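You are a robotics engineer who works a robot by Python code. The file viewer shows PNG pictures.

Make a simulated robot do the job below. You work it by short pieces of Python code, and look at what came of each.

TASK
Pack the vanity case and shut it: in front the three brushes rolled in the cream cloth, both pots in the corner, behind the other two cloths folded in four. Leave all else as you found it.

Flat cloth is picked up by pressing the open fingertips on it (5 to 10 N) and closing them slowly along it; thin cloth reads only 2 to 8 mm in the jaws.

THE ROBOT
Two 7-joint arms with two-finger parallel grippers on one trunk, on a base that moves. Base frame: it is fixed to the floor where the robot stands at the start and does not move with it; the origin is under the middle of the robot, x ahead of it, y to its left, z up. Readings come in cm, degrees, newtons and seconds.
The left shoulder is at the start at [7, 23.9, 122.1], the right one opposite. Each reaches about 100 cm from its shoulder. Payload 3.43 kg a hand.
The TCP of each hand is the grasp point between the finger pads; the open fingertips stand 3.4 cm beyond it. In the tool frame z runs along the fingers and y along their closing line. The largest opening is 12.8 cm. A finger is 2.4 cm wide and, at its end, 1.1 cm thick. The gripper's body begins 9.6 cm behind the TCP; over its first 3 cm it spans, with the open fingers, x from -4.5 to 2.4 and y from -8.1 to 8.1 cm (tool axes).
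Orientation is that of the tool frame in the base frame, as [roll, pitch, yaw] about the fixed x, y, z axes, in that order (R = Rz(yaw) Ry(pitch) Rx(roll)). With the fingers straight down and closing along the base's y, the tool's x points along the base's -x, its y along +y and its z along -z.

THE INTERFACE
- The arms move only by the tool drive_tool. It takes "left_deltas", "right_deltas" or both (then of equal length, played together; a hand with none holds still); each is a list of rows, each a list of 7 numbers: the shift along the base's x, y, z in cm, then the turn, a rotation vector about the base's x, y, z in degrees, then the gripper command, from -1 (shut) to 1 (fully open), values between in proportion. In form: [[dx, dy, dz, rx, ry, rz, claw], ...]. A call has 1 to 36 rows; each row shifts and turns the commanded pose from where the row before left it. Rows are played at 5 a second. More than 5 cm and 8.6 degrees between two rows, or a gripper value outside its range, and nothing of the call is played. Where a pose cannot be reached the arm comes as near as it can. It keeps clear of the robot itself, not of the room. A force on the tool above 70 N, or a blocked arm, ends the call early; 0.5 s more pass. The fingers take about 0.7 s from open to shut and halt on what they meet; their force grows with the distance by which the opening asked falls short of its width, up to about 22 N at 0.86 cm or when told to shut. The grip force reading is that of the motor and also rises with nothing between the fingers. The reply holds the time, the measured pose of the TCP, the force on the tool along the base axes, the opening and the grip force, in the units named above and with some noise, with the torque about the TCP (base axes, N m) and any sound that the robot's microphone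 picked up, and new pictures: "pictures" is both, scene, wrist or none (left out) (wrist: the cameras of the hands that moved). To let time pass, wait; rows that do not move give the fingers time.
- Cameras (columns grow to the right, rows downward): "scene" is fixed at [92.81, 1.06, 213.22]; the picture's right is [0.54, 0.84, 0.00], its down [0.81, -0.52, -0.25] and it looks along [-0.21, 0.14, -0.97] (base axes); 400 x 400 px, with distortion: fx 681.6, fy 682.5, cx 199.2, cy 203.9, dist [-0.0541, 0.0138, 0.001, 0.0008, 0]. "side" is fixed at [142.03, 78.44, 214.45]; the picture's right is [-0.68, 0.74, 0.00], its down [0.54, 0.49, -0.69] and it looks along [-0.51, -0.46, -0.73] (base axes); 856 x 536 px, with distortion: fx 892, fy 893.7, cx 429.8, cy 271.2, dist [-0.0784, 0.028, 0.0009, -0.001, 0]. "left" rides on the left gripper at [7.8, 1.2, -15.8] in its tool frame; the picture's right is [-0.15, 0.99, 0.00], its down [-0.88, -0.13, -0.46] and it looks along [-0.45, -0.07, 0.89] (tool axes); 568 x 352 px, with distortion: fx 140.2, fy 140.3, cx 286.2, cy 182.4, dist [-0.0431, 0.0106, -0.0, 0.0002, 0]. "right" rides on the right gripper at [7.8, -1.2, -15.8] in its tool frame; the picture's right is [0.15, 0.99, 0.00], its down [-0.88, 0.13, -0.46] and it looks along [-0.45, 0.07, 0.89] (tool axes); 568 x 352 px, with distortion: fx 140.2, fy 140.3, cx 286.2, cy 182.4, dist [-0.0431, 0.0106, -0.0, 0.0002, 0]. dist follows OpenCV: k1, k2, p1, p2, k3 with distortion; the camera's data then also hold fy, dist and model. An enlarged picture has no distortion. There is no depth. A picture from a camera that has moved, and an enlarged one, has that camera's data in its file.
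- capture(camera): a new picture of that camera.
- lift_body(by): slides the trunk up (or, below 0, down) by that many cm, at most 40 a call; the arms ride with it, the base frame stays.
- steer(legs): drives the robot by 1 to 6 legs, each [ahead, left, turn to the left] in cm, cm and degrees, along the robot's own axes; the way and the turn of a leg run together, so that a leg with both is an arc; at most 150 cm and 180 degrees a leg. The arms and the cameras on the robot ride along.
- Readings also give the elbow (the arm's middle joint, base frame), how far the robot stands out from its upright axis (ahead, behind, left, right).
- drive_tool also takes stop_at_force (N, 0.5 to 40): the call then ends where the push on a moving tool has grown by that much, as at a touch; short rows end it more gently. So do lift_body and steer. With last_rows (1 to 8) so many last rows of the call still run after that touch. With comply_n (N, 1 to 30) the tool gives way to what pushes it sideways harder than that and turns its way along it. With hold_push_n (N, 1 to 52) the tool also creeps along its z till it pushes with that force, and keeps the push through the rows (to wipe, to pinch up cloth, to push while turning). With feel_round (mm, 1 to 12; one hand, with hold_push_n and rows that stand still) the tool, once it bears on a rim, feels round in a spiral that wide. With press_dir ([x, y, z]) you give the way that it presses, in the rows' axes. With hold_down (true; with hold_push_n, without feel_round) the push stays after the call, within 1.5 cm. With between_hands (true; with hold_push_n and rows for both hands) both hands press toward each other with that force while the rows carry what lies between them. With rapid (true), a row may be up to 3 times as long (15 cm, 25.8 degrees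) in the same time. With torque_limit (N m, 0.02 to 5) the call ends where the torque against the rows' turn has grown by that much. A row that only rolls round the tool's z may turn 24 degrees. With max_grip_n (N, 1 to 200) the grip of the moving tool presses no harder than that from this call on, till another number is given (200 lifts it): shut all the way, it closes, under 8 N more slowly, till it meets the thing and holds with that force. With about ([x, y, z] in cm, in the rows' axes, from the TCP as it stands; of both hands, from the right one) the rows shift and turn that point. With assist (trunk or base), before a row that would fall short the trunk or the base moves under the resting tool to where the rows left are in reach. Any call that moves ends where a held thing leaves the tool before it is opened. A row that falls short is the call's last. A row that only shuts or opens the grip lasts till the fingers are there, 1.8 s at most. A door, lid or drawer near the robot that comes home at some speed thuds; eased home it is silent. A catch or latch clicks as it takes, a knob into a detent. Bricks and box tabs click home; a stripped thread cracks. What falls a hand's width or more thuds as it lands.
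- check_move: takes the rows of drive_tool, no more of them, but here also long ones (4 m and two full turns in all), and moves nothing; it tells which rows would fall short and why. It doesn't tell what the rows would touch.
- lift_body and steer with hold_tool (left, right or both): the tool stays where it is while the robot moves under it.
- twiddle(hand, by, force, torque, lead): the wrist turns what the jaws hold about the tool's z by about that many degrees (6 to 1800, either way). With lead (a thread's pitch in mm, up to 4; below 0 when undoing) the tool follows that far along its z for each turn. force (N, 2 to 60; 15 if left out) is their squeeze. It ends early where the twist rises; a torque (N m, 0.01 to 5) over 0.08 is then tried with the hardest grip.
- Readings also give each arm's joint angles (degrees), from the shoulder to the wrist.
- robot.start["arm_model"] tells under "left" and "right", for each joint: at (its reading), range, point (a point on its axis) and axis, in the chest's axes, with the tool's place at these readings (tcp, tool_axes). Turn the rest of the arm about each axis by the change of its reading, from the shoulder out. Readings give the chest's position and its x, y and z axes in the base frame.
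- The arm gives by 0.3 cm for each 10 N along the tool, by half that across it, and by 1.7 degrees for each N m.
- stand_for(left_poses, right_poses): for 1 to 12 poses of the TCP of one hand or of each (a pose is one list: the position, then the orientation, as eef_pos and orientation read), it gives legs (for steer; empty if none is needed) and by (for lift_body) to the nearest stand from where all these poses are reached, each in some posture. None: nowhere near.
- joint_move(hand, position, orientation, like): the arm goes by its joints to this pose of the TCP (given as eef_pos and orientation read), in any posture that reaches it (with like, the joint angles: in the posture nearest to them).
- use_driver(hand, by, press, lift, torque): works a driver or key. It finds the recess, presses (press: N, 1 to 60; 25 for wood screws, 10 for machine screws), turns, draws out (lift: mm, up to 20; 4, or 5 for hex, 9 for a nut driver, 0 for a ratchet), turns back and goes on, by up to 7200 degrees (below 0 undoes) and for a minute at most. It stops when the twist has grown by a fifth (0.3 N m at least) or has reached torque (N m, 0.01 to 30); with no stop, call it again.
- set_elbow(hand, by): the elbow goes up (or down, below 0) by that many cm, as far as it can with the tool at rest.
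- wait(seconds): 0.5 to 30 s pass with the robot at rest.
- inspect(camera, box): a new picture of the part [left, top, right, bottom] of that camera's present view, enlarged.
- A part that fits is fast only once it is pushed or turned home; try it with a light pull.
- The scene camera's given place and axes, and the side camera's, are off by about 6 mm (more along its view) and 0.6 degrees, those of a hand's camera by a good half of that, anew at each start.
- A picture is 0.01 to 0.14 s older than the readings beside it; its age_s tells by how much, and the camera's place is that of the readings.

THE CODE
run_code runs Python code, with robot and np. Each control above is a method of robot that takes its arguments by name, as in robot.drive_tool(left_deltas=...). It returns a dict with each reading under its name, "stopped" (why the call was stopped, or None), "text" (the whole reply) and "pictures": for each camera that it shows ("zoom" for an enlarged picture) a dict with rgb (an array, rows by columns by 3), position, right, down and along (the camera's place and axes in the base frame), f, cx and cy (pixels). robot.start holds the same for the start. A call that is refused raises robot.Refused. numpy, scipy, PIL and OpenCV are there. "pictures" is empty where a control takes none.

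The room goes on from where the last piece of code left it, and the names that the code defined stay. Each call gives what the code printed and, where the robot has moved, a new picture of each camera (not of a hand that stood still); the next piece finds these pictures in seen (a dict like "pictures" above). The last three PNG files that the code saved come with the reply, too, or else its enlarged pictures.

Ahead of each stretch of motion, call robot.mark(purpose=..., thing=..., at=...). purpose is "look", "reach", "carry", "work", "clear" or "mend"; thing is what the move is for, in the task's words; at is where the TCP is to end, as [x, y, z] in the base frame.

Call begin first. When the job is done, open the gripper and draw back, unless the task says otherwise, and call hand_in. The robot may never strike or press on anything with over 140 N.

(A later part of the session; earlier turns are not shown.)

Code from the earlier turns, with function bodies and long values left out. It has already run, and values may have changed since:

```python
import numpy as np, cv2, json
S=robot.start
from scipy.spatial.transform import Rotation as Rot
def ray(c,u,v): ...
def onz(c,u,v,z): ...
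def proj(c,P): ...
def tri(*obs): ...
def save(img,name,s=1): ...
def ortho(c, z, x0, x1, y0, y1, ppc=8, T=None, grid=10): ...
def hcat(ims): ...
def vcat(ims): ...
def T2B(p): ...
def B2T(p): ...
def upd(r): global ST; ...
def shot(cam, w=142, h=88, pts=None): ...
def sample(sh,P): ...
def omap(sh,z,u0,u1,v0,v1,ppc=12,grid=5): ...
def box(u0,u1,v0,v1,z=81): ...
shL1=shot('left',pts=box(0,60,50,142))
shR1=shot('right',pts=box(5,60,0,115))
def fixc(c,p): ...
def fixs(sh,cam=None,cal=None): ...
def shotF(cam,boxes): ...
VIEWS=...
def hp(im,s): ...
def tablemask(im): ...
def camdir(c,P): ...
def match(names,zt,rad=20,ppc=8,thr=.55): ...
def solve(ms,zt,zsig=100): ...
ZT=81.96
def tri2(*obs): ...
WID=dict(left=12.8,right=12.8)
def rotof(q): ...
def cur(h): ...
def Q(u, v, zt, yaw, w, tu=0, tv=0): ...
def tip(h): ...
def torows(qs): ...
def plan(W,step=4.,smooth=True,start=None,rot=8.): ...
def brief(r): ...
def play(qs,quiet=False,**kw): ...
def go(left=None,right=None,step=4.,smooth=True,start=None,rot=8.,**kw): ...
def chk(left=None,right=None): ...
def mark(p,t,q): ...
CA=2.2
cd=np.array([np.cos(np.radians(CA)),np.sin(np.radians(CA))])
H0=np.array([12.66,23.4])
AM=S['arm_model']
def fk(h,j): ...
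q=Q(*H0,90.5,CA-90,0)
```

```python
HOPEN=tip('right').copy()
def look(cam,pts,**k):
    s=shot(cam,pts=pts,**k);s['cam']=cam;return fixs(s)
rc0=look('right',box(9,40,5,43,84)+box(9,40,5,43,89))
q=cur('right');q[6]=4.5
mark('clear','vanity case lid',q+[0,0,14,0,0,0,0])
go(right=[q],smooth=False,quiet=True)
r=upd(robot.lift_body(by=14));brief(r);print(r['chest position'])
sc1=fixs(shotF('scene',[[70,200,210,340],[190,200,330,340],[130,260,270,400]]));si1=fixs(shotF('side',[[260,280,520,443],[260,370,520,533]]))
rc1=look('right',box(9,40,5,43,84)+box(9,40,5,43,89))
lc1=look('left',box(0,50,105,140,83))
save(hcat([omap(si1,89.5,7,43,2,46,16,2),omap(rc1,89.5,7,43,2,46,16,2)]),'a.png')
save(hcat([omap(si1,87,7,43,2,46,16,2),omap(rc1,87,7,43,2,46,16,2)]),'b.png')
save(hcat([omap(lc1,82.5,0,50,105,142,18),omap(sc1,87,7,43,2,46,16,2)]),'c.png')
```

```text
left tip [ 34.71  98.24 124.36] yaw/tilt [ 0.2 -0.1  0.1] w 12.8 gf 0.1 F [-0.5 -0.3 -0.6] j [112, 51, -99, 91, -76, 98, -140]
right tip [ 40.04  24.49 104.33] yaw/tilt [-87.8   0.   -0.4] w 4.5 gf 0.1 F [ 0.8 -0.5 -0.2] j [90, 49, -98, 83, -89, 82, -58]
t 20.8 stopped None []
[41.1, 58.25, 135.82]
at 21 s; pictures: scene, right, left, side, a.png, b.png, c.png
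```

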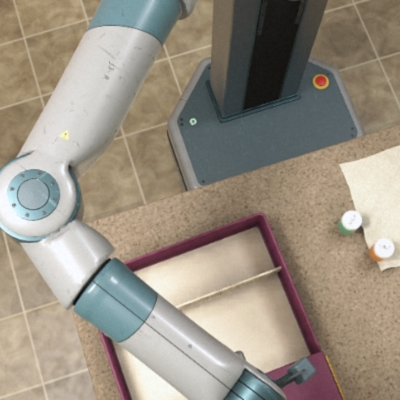

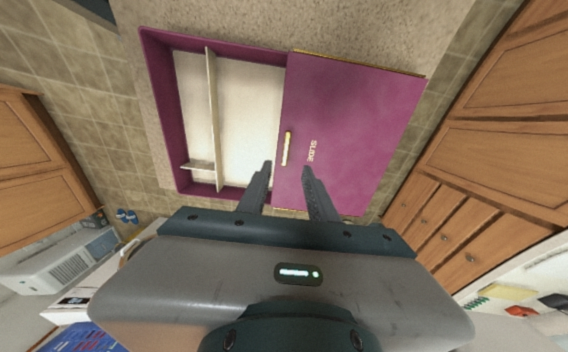

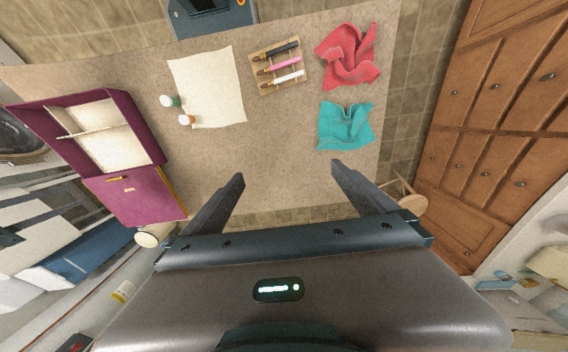

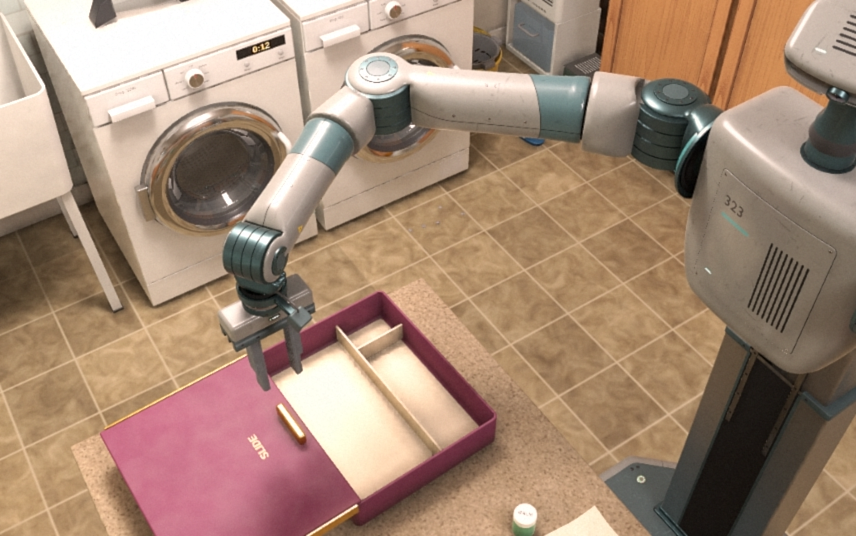

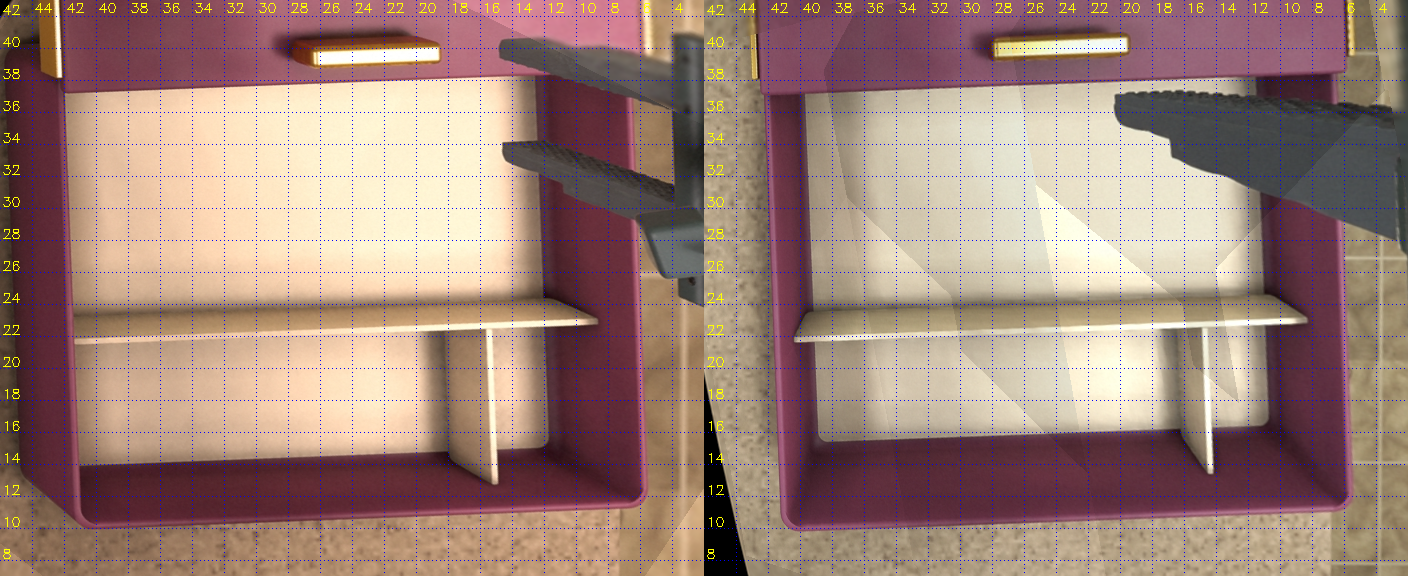

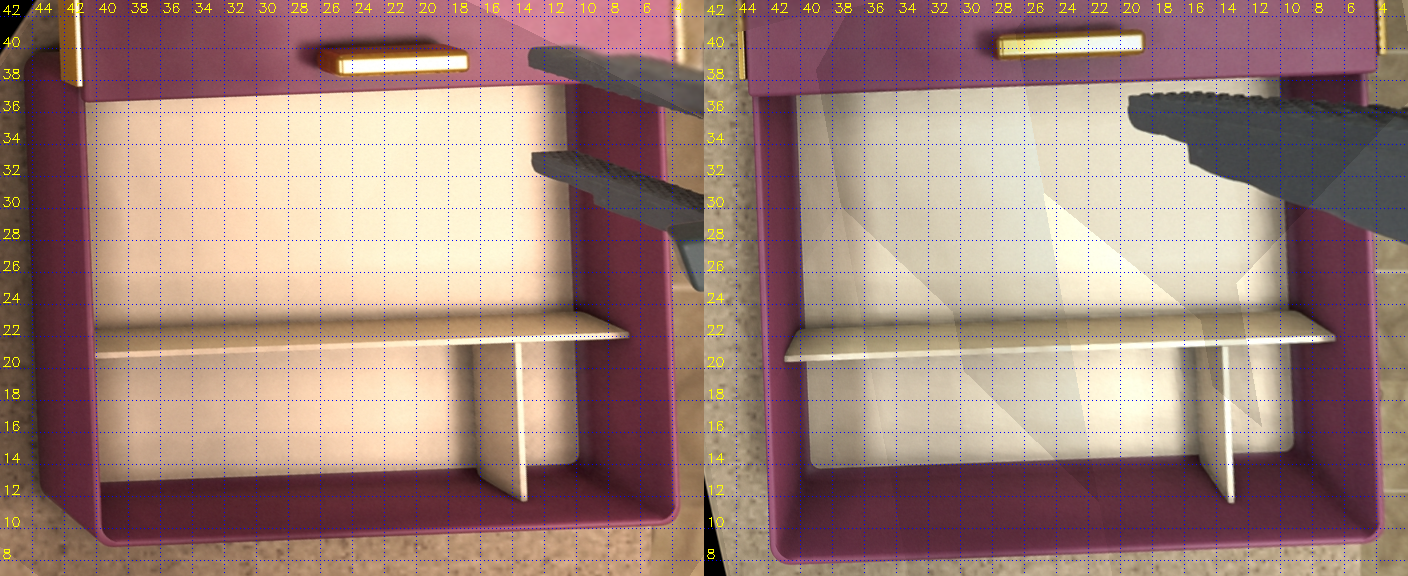

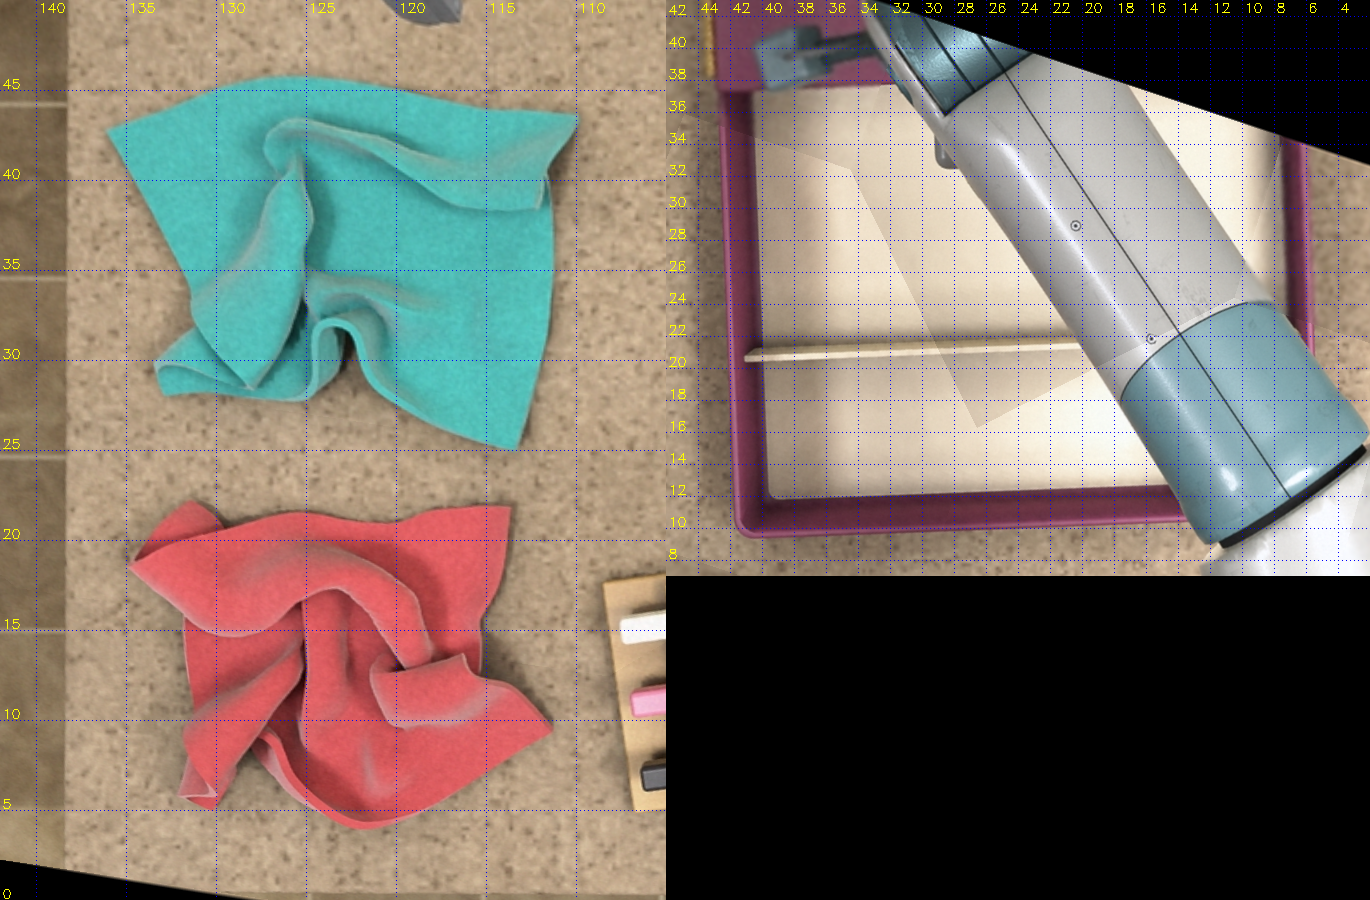

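```python
PO=np.array([23.38,60.92]);PG=np.array([16.33,57.2]);BR=np.array([12.37,99.33])
q=Q(*PO,84.6,-90,6);mark('reach','orange pot',q)
Lw=[Q(17,99,98,80,11.5),Q(*BR,91,97.3,11.5),Q(*BR,89,97.3,11.5)]
Rw=[Q(26,54,96,-90,6),Q(*PO,90,-90,6),q]
chk(left=Lw,right=Rw)
go(left=Lw,right=Rw,step=[4,3,2])
lb=look('left',box(5,21,88,110,84));rp=look('right',box(10,30,52,70,84))
save(hcat([omap(lb,84.6,4,21,88,110,32,1),omap(rp,87,12,30,52,68,30,1)]),'a.png')
```

```text
every row is in reach
19 rows
left tip [12.15 99.26 89.13] yaw/tilt [97.1  0.1  0.3] w 11.59 gf 0.0 F [ 0.3  0.5 -0.4] j [80, 69, -116, 128, -116, 66, -18]
right tip [23.32 60.81 84.67] yaw/tilt [-90.    0.1   0.3] w 5.98 gf 0.1 F [ 0.8 -0.3 -0.2] j [72, 17, -105, 99, -111, 74, -2]
t 25.8 stopped None ["left joints allow a turn about the tool's z of: [160.0, -190.0]", "right joints allow a turn about the tool's z of: [210.0, -170.0]"]
at 26 s; pictures: scene, right, left, side, a.png
```

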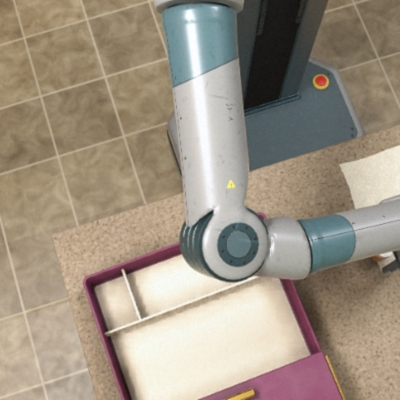

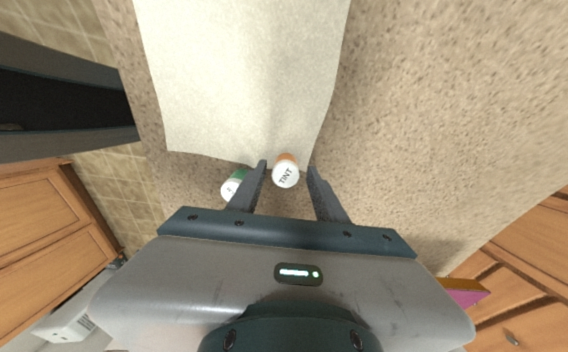

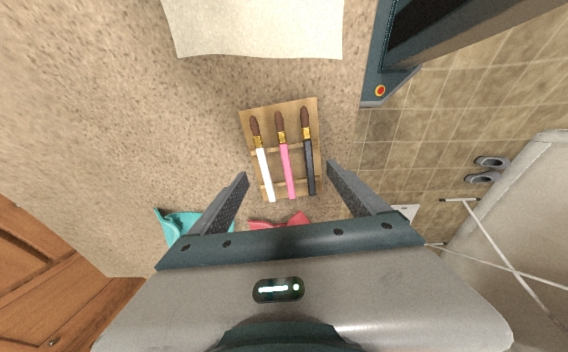

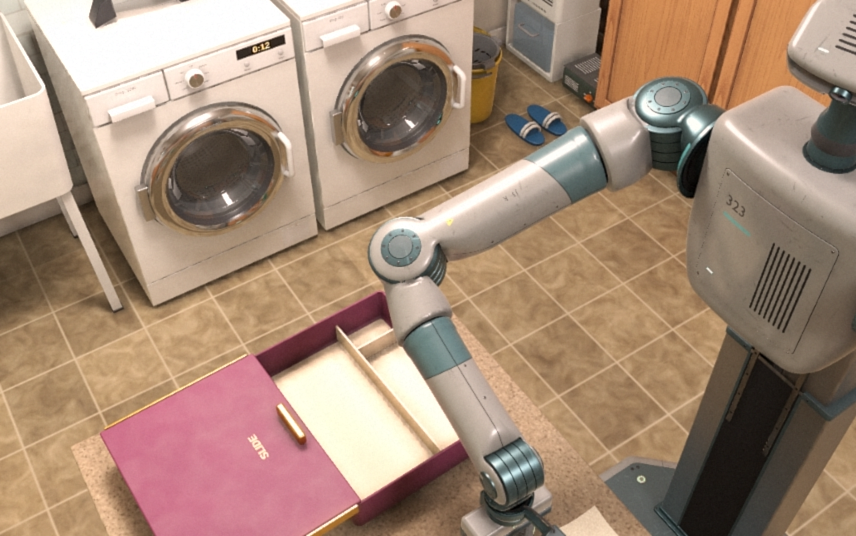

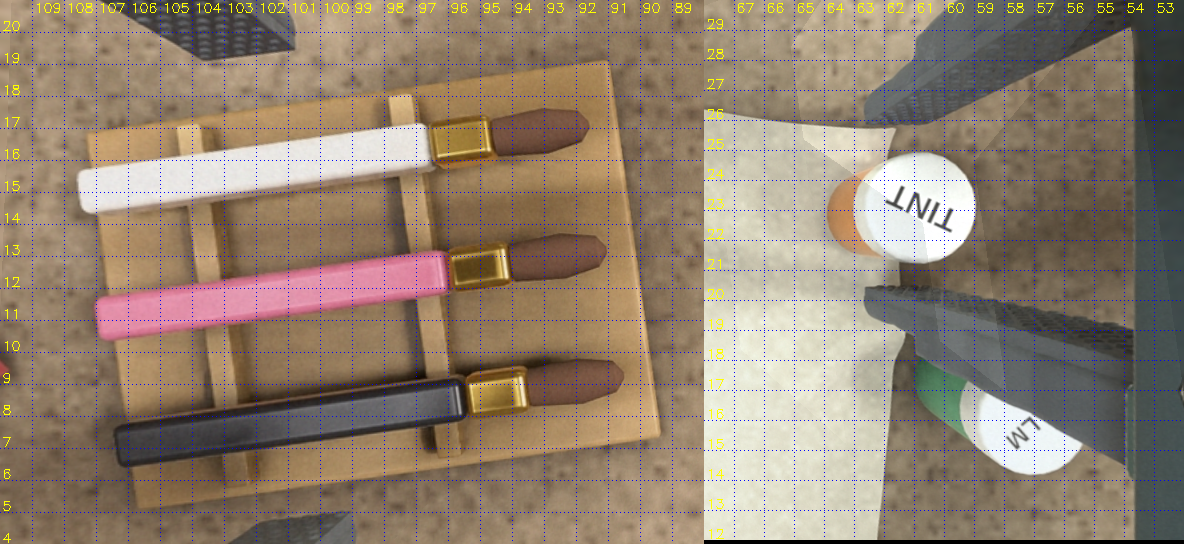

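```python
def raw(cam,pts,**k):
    s=shot(cam,pts=pts,**k);s['cam']=cam;return s
VIEWS['L2']=raw('left',box(0,50,80,112,82));VIEWS['R2']=raw('right',box(0,55,48,78,82))
ms=match(list(VIEWS),ZT,rad=10,thr=.55);ZT=solve(ms,ZT)
l1,r1=fixs(shL1),fixs(shR1);lb=fixs(VIEWS['L2']);rp=fixs(VIEWS['R2'])
save(hcat([omap(lb,84.6,4,21,88,110,32,1),omap(rp,87,12,30,52,68,30,1)]),'a.png')
save(omap(l1,82.1,1,31,52,88,28,1),'b.png')
```

```text
L0 R0 42; L0 L1 43; L0 R1 21; L0 sc 46; L0 si 35; L0 L2 6; L0 R2 5; R0 L1 123; R0 R1 127; R0 sc 13; R0 si 17; R0 L2 104; R0 R2 28; L1 R1 260; L1 sc 32; L1 si 61; L1 L2 138; L1 R2 55; R1 sc 20; R1 si 34; R1 L2 136; R1 R2 64; sc si 24; sc R2 5; si R2 3; 
z 82.04572065366426 med res 0.014768701847729444 {'left': array([ 0.23,  0.12,  0.23, -0.03, -0.26,  0.07]), 'right': array([-0.02, -0.05,  0.26, -0.17,  0.1 , -0.29]), 'scene': array([ 0.52, -0.04, -0.22,  0.15, -0.21,  0.19]), 'side': array([-0.02, -0.18,  0.28, -0.22, -0.63, -0.66])}
at 26 s; pictures: a.png, b.png
```

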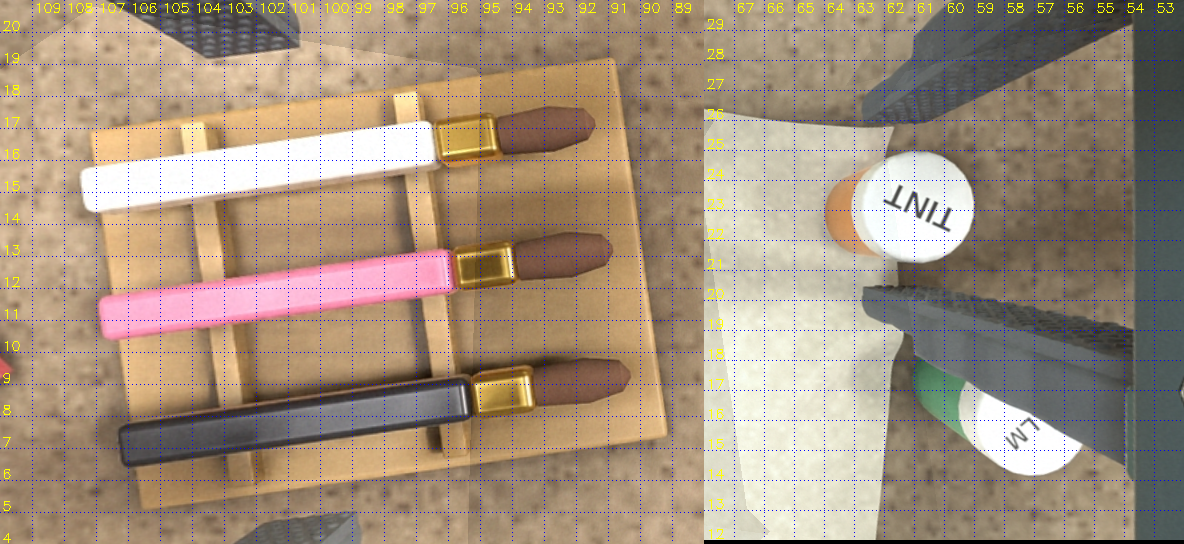

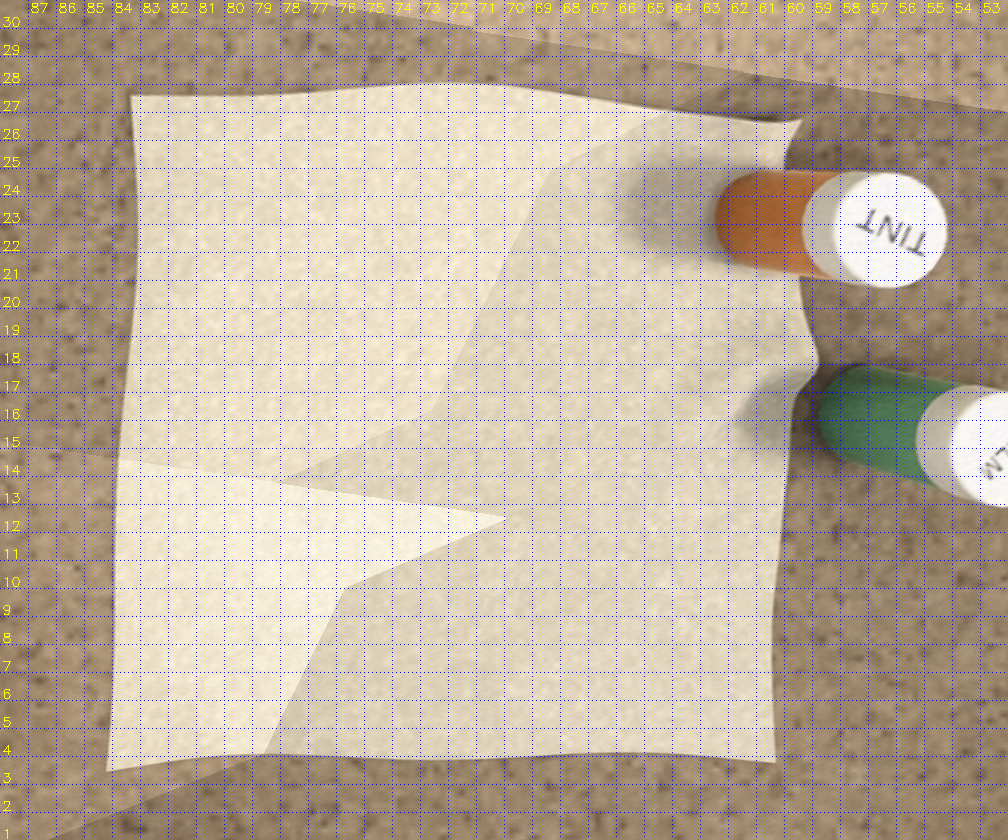

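```python
PO=np.array([23.18,60.98]);PO2=np.array([25.,52.5])
go(right=[Q(*PO,84.6,-90,0)],smooth=False,max_grip_n=12)
mark('carry','orange pot',Q(*PO2,84.4,-90,0))
go(right=[Q(*PO,87,-90,0),Q(*PO2,87,-90,0),Q(*PO2,84.42,-90,0)],step=[2,3,1.3])
```

```text
1 rows
left tip [12.14 99.25 89.13] yaw/tilt [97.1  0.1  0.3] w 11.59 gf 0.1 F [ 0.2 -0.1 -0.6] j [80, 69, -116, 128, -116, 66, -18]
right tip [23.14 61.01 84.68] yaw/tilt [-90.   -0.3  -0.1] w 3.56 gf 10.3 F [-0.4 -1.1  2.3] j [72, 17, -105, 100, -111, 74, -2]
t 27.3 stopped None ["right joints allow a turn about the tool's z of: [210.0, -170.0]"]
9 rows
left tip [12.09 99.25 89.15] yaw/tilt [97.1  0.1  0.3] w 11.59 gf 0.2 F [ 0.7  0.4 -0.2] j [80, 69, -116, 128, -116, 66, -18]
right tip [24.98 52.43 84.61] yaw/tilt [-90.2  -0.   -0.2] w 3.56 gf 10.4 F [-0.7 -0.3  5.7] j [73, 27, -106, 102, -111, 71, -9]
t 29.5 stopped None ["right joints allow a turn about the tool's z of: [220.0, -170.0]"]
at 30 s; pictures: scene, right, side
```

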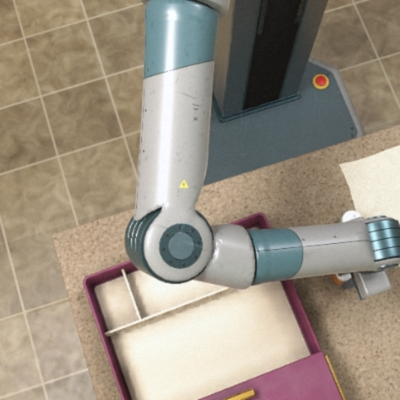

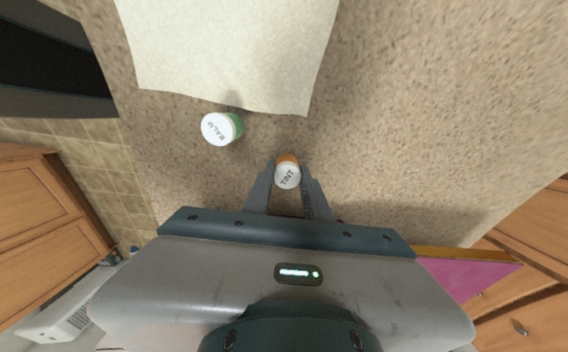

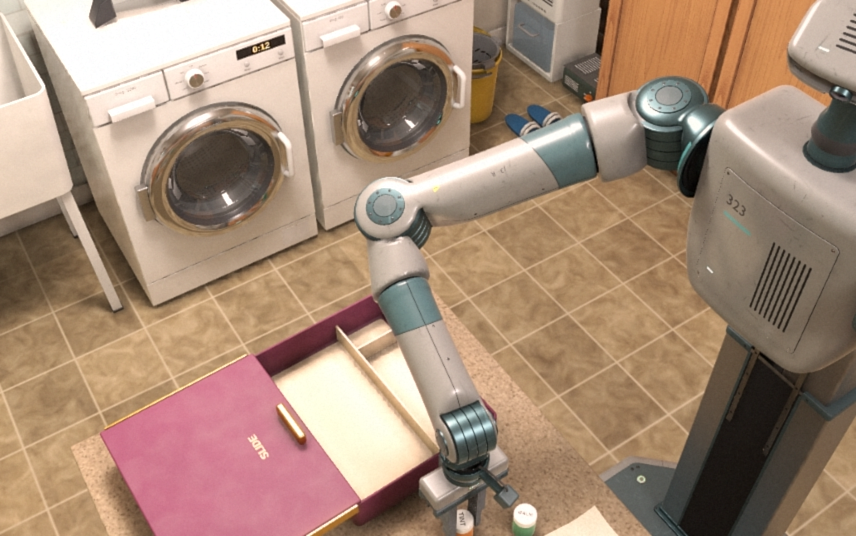

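```python
q=cur('right');q[6]=5.5
mark('clear','orange pot',Q(14,50,94,-90,4))
go(right=[q],smooth=False,quiet=True)
BR=np.array([12.1,99.3]);qb=Q(*BR,83.25,97.3,11.5)
mark('reach','three brushes',qb)
go(left=[Q(*BR,86,97.3,11.5),qb],right=[Q(*PO2,91,-90,5.5),Q(14,50,94,-90,4)],step=[3,3])
q=cur('left');A=[q.copy()]
for w in np.linspace(10.3,3.0,9):
    a=qb.copy();a[6]=w;A.append(a)
a=qb.copy();a[6]=0;A.append(a)
play(dict(left=np.array(A)),max_grip_n=14)
lb=look('left',box(5,21,88,110,84));save(omap(lb,84.6,4,21,88,110,36,1),'a.png')
```

```text
9 rows
left tip [12.09 99.33 83.28] yaw/tilt [97.6 -0.1 -0.1] w 11.59 gf 0.1 F [-0.1  0.2  0.2] j [73, 66, -116, 122, -122, 60, -16]
right tip [14.05 50.01 93.92] yaw/tilt [-90.1   0.3  -0.2] w 4.03 gf 0.0 F [ 1.  -1.1  0.6] j [79, 34, -105, 130, -111, 80, 8]
t 32.8 stopped None ["left joints allow a turn about the tool's z of: [160.0, -190.0]", "right joints allow a turn about the tool's z of: [180.0, -190.0]"]
10 rows
left tip [12.12 99.33 83.29] yaw/tilt [97.3  0.2  0.1] w 4.12 gf 11.5 F [0.  0.3 0.1] j [73, 66, -116, 122, -122, 60, -16]
right tip [14.05 50.02 93.93] yaw/tilt [-90.1   0.3  -0.1] w 4.03 gf 0.0 F [ 0.3 -0.8  0.4] j [79, 34, -105, 130, -111, 80, 8]
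t 46.1 stopped None ["left joints allow a turn about the tool's z of: [160.0, -190.0]"]
at 47 s; pictures: scene, right, left, side, a.png
```

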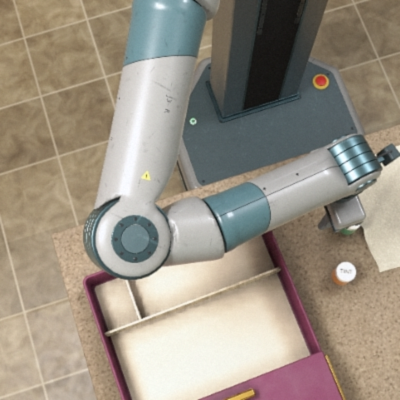

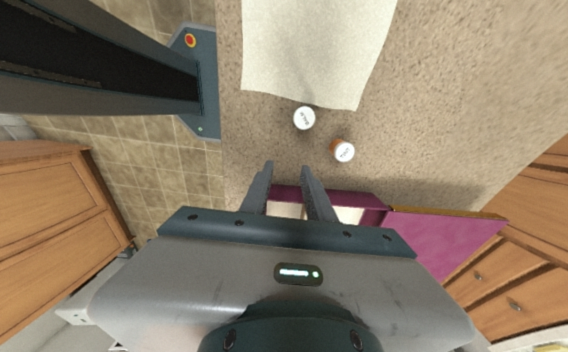

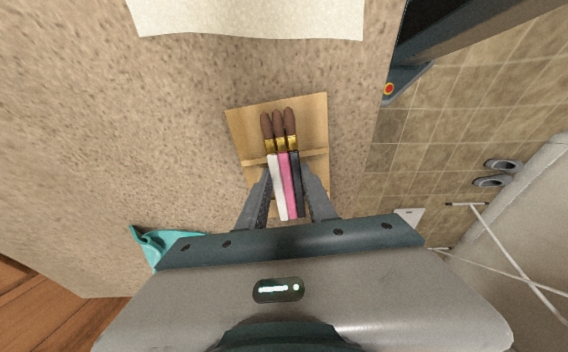

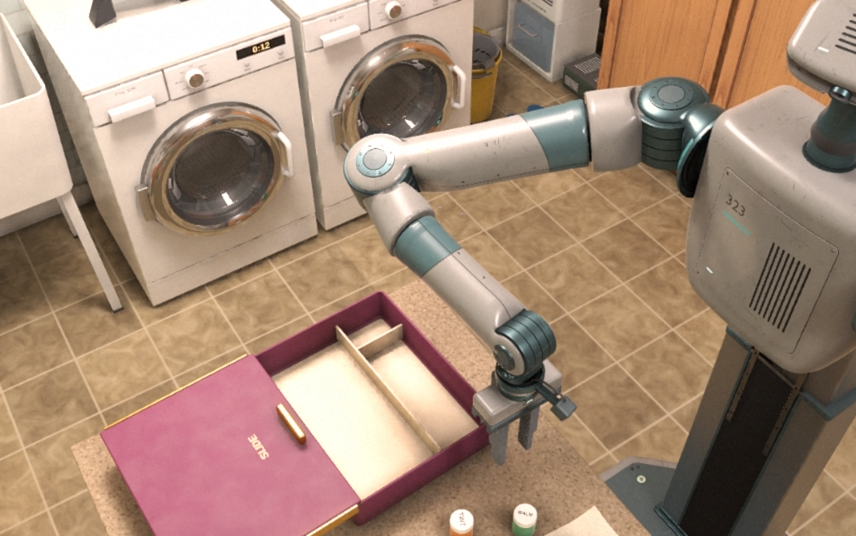

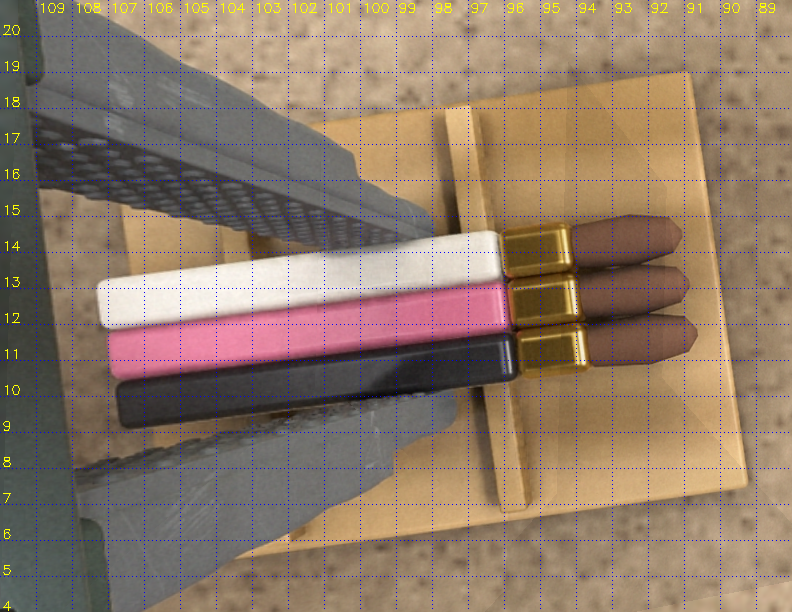

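```python
BP=np.array([13.0,72.7]);q=Q(*BP,82.35,90,0)
mark('carry','three brushes',q)
go(left=[Q(*BR,86.5,97.3,0),Q(*BP,86,90,0),q],step=[2,3.5,1.2])
lb=look('left',box(2,30,57,86,82));save(omap(lb,83,1,31,56,86,26,1),'a.png')
```

```text
16 rows
left tip [13.   72.71 82.34] yaw/tilt [90.1 -0.1 -0.1] w 4.12 gf 11.9 F [ 0.   0.  -0.5] j [69, 29, -111, 120, -124, 74, 9]
right tip [14.05 49.92 93.91] yaw/tilt [-90.1   0.3  -0.1] w 4.03 gf 0.1 F [ 0.2 -0.5  0.8] j [79, 34, -105, 130, -111, 80, 8]
t 51.3 stopped None ["left joints allow a turn about the tool's z of: [200.0, -200.0]"]
at 52 s; pictures: scene, left, side, a.png
```

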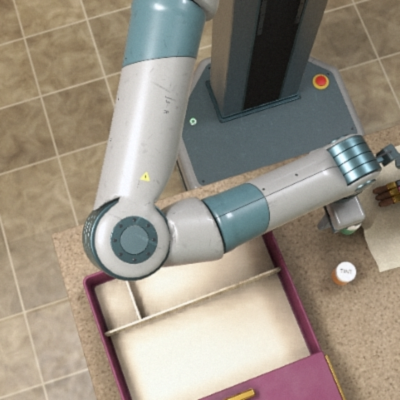

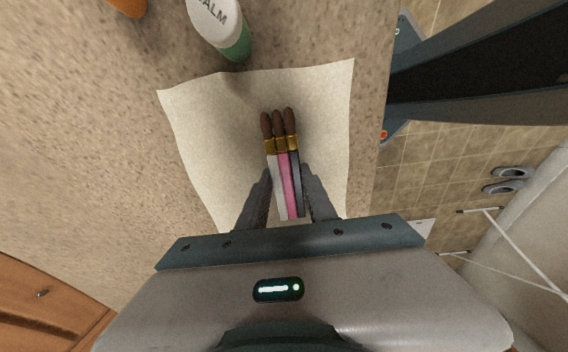

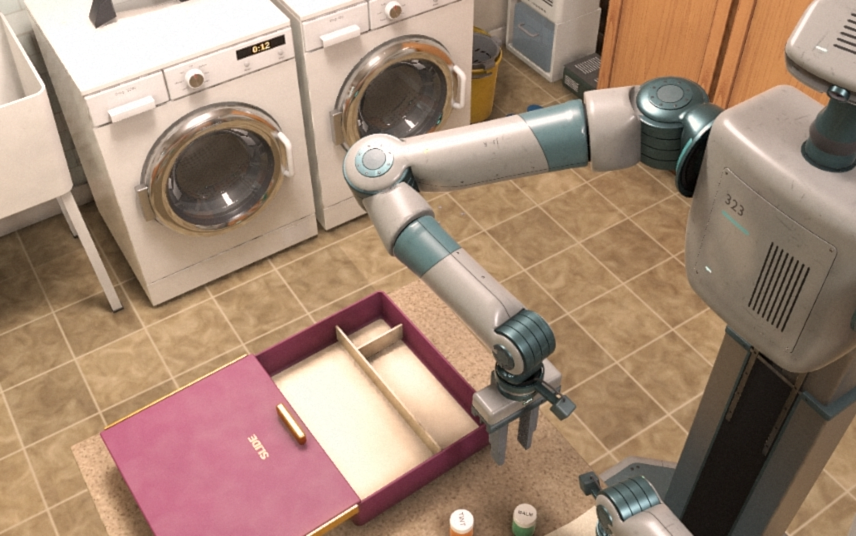

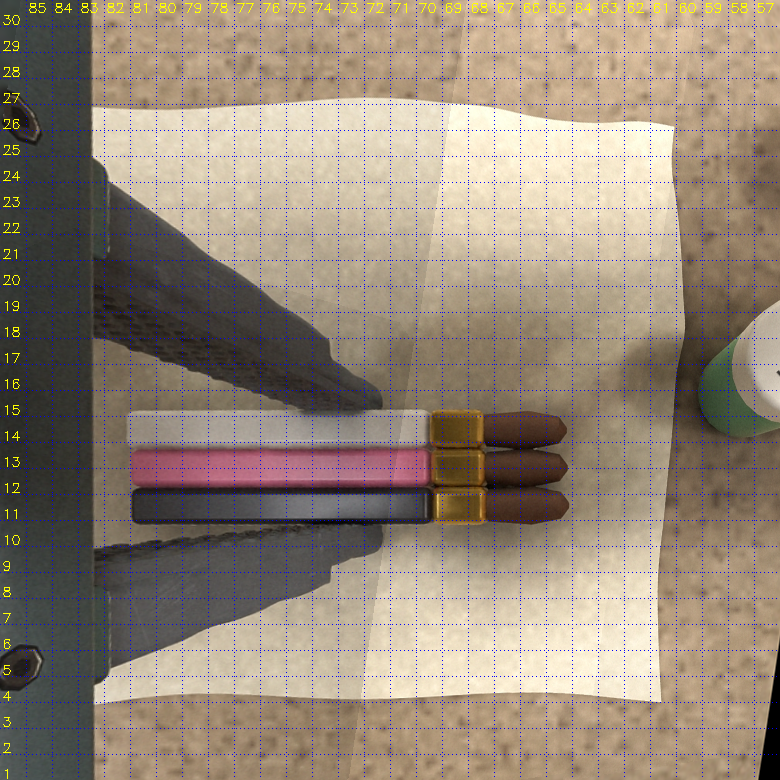

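```python
q=cur('left');q[6]=5.0;q[2]-=.08
VL,VR=82.7,61.9
mark('clear','three brushes',Q(13,72.7,86,90,5))
go(left=[q],smooth=False,quiet=True)
mark('reach','cream cloth',Q(5.75,VL,82.1,90,3.6))
Lw=[Q(*BP,86,90,5),Q(6.5,VL,86,90,3.6),Q(5.7,VL,82.7,90,3.6)]
Rw=[Q(11,50,92,-90,4),Q(6.5,VR-1,87,-90,3.6),Q(5.8,VR,82.7,-90,3.6)]
chk(left=Lw+[Q(8.5,VL,84.3,90,0,0,10),Q(12.7,VL,84.3,90,0,0,40),Q(17,VL,89,90,0,0,30)],right=Rw+[Q(8.5,VR,84.3,-90,0,0,10),Q(12.7,VR,84.3,-90,0,0,40),Q(17,VR,89,-90,0,0,30)])
go(left=Lw,right=Rw,step=[2.5,3,1.5])
la=look('left',box(1,30,57,86,82));ra=look('right',box(1,30,57,86,82));save(hcat([omap(la,82.1,0,31,56,88,22,1),omap(ra,82.1,0,31,56,88,22,1)]),'a.png')
```

```text
every row is in reach
12 rows
left tip [ 5.71 82.84 82.67] yaw/tilt [90.  -0.1 -0.1] w 3.63 gf 0.0 F [0.2 0.  0. ] j [67, 45, -117, 133, -134, 73, 10]
right tip [ 5.84 61.99 82.65] yaw/tilt [-90.1  -0.1   0.1] w 3.75 gf 0.1 F [0.8 0.7 0.7] j [64, 15, -110, 121, -126, 82, 24]
t 55.9 stopped None ["left joints allow a turn about the tool's z of: [200.0, -210.0]", "right joints allow a turn about the tool's z of: [180.0, -220.0]"]
at 56 s; pictures: scene, right, left, side, a.png
```

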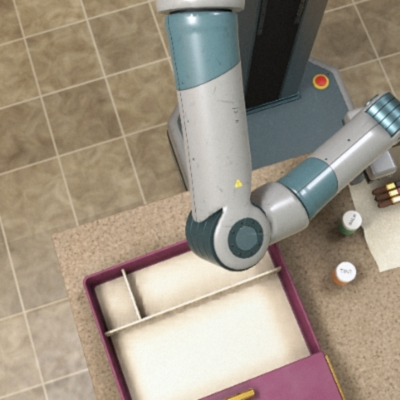

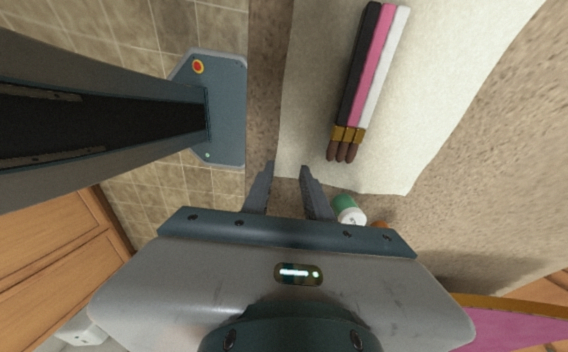

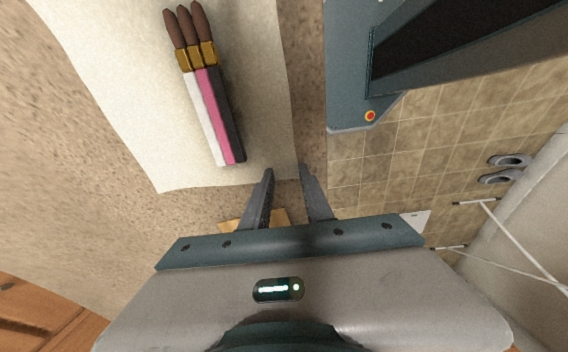

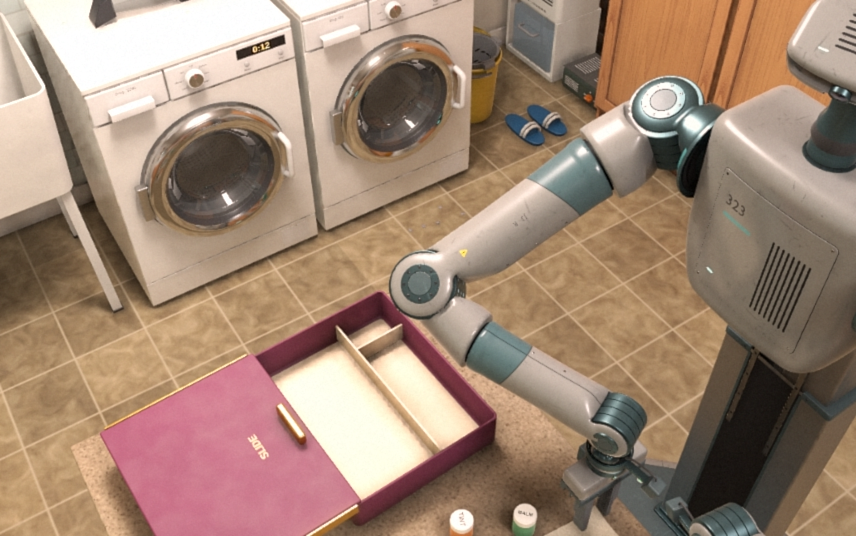

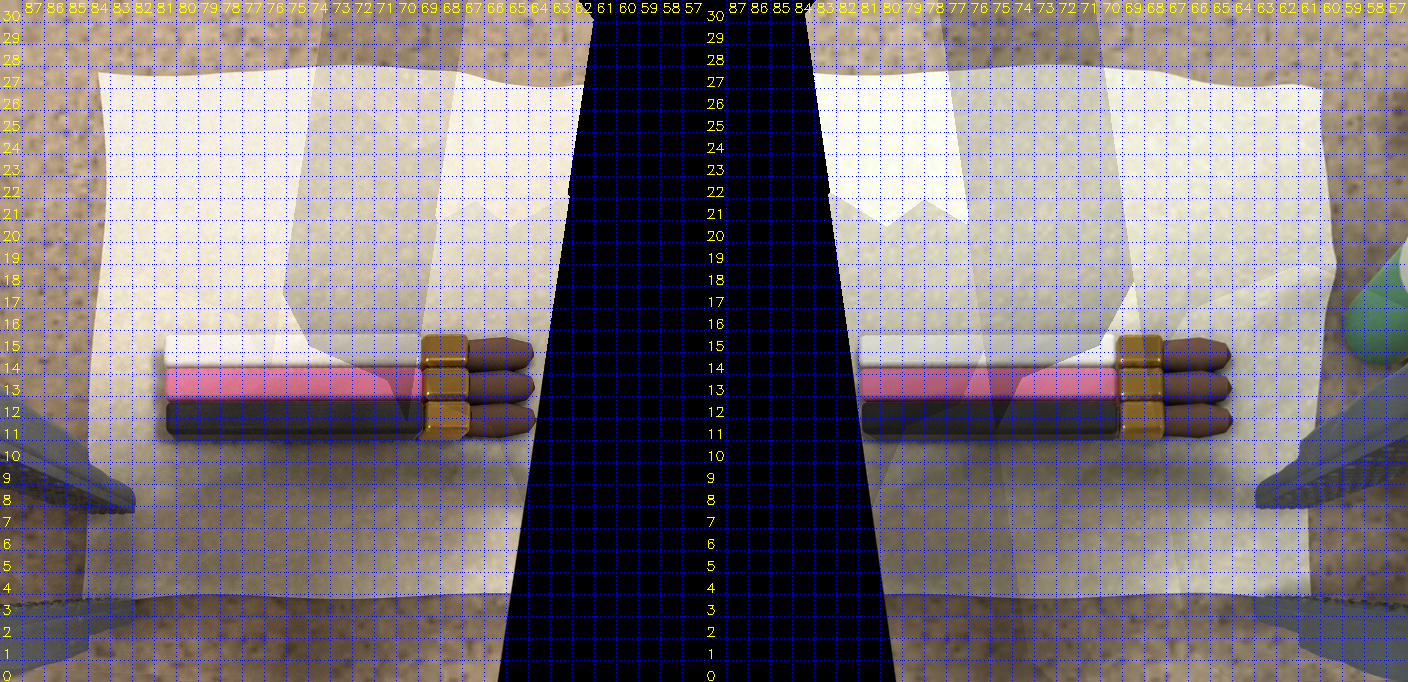

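```python
def pinch(hs,dirs,zt=None,n=8,push=6,pre=3,**kw):
    # close slowly under a push; the hand shifts by dirs[h] meanwhile
    qs={}
    for h in hs:
        q=cur(h);A=[q.copy()];w0=q[6];d=np.array(dirs[h],float)
        if zt is not None: q[2]+=(zt[h] if isinstance(zt,dict) else zt)-tip(h)[2]
        for i in range(pre): A.append(q.copy())
        for i in range(1,n+1):
            a=q.copy();a[:2]+=d*i/n;a[6]=w0*(1-i/n);A.append(a)
        A+=[a.copy(),a.copy()];qs[h]=np.array(A)
    return play(qs,hold_push_n=push,**kw)
mark('work','cream cloth',Q(12.7,VL,84.3,90,0))
r=pinch(['left','right'],dict(left=[1.6,-.1],right=[1.6,0]),zt=82.1,max_grip_n=200)
def zoom(cam,b): return robot.inspect(camera=cam,box=b)['pictures']['zoom']['rgb']
save(hcat([zoom('left',[216,120,356,220]),zoom('right',[216,120,356,220])]),'a.png',1.2)
```

```text
13 rows
left tip [ 7.14 82.56 82.16] yaw/tilt [89.8  0.1  0.1] w 0.0 gf 17.5 F [-3.2  0.3  6.5] j [67, 44, -116, 130, -132, 72, 7]
right tip [ 7.13 62.06 82.14] yaw/tilt [-89.6  -0.    0.5] w 0.22 gf 2.3 F [-2.9  0.4  5.1] j [64, 15, -110, 118, -125, 81, 20]
t 58.7 stopped None ["left joints allow a turn about the tool's z of: [200.0, -210.0]", "right joints allow a turn about the tool's z of: [190.0, -220.0]"]
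at 59 s; pictures: scene, right, left, side, a.png
```

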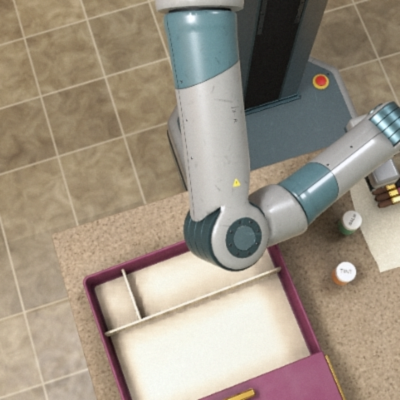

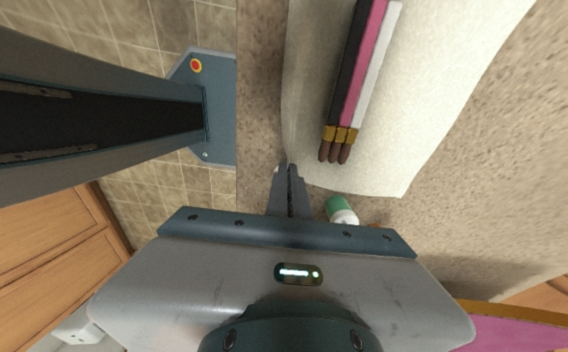

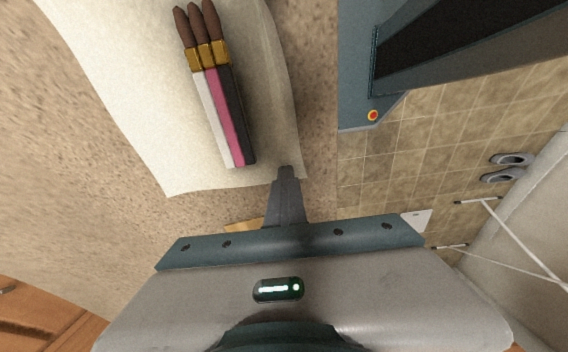

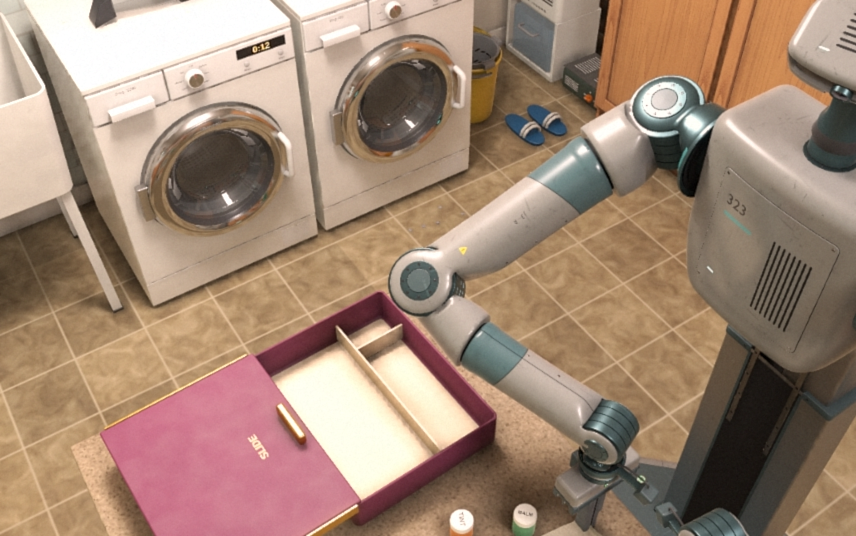

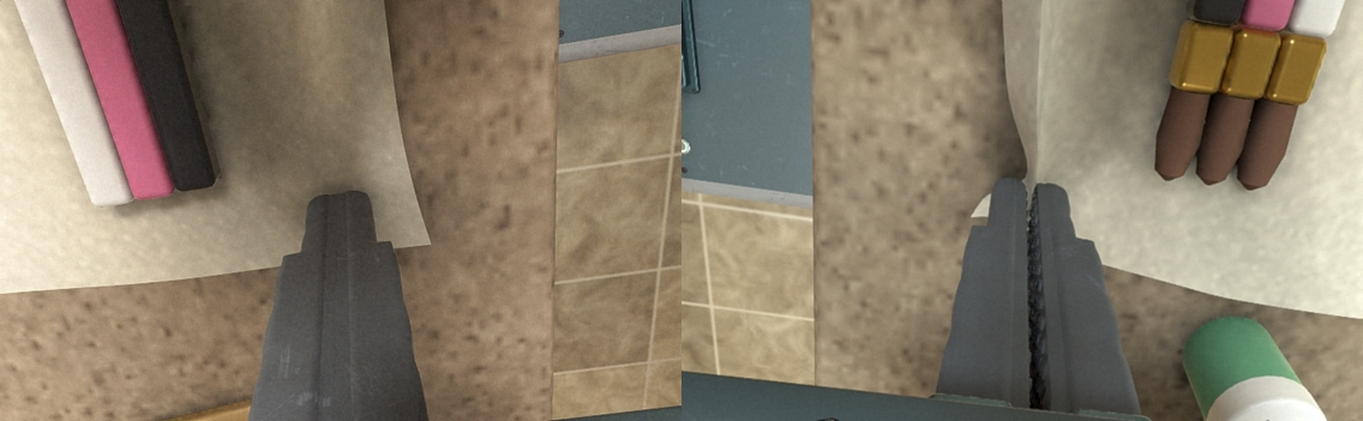

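```python
la=look('left',box(1,30,57,86,82));ra=look('right',box(1,30,57,86,82));save(hcat([omap(la,82.1,0,31,56,88,22,1),omap(ra,82.1,0,31,56,88,22,1)]),'a.png')
r=robot.capture(camera='right');print(r['text'])
```

```text
taken
at 59 s; pictures: a.png
```

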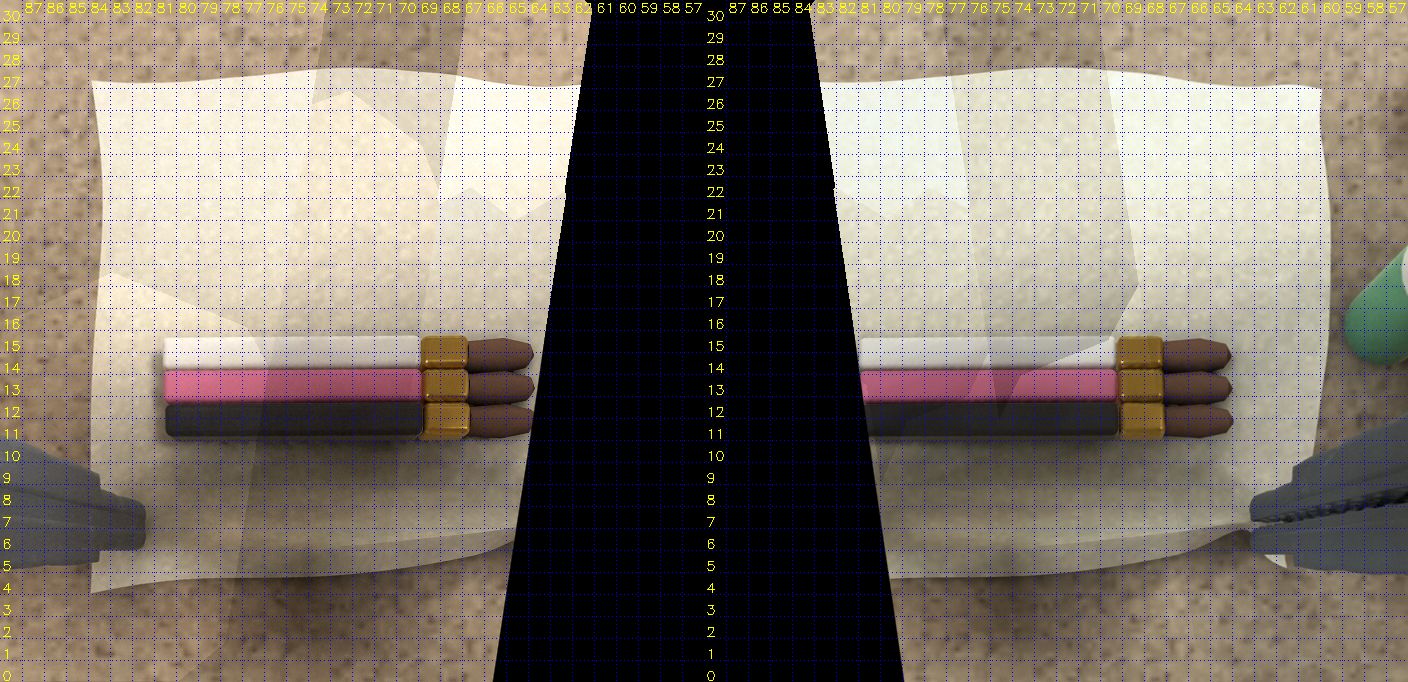

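```python
WID['right']=0
mark('mend','cream cloth',Q(6.8,82.5,82.1,90,3.2))
go(left=[Q(7.1,82.5,82.9,90,0),Q(6.8,82.5,82.9,90,3.2),Q(6.8,82.5,82.8,90,3.2),Q(6.8,82.5,82.7,90,3.2),Q(6.8,82.5,82.3,90,3.2)],smooth=False,quiet=True)
r=pinch(['left'],dict(left=[.3,0]),zt=82.1,push=8,n=8)
save(hcat([zoom('left',[216,120,356,220]),zoom('right',[216,120,356,220])]),'a.png',1.2)
```

```text
13 rows
left tip [ 7.2  82.51 82.16] yaw/tilt [90.2 -0.4 -0.3] w 0.0 gf 17.3 F [-1.5  0.   7.5] j [66, 44, -116, 131, -133, 72, 8]
right tip [ 7.19 62.05 82.14] yaw/tilt [-89.6  -0.    0.4] w 0.22 gf 2.3 F [-2.   0.9  4.6] j [64, 15, -110, 118, -125, 81, 20]
t 64.2 stopped None ["left joints allow a turn about the tool's z of: [200.0, -210.0]"]
at 64 s; pictures: scene, side, a.png
```

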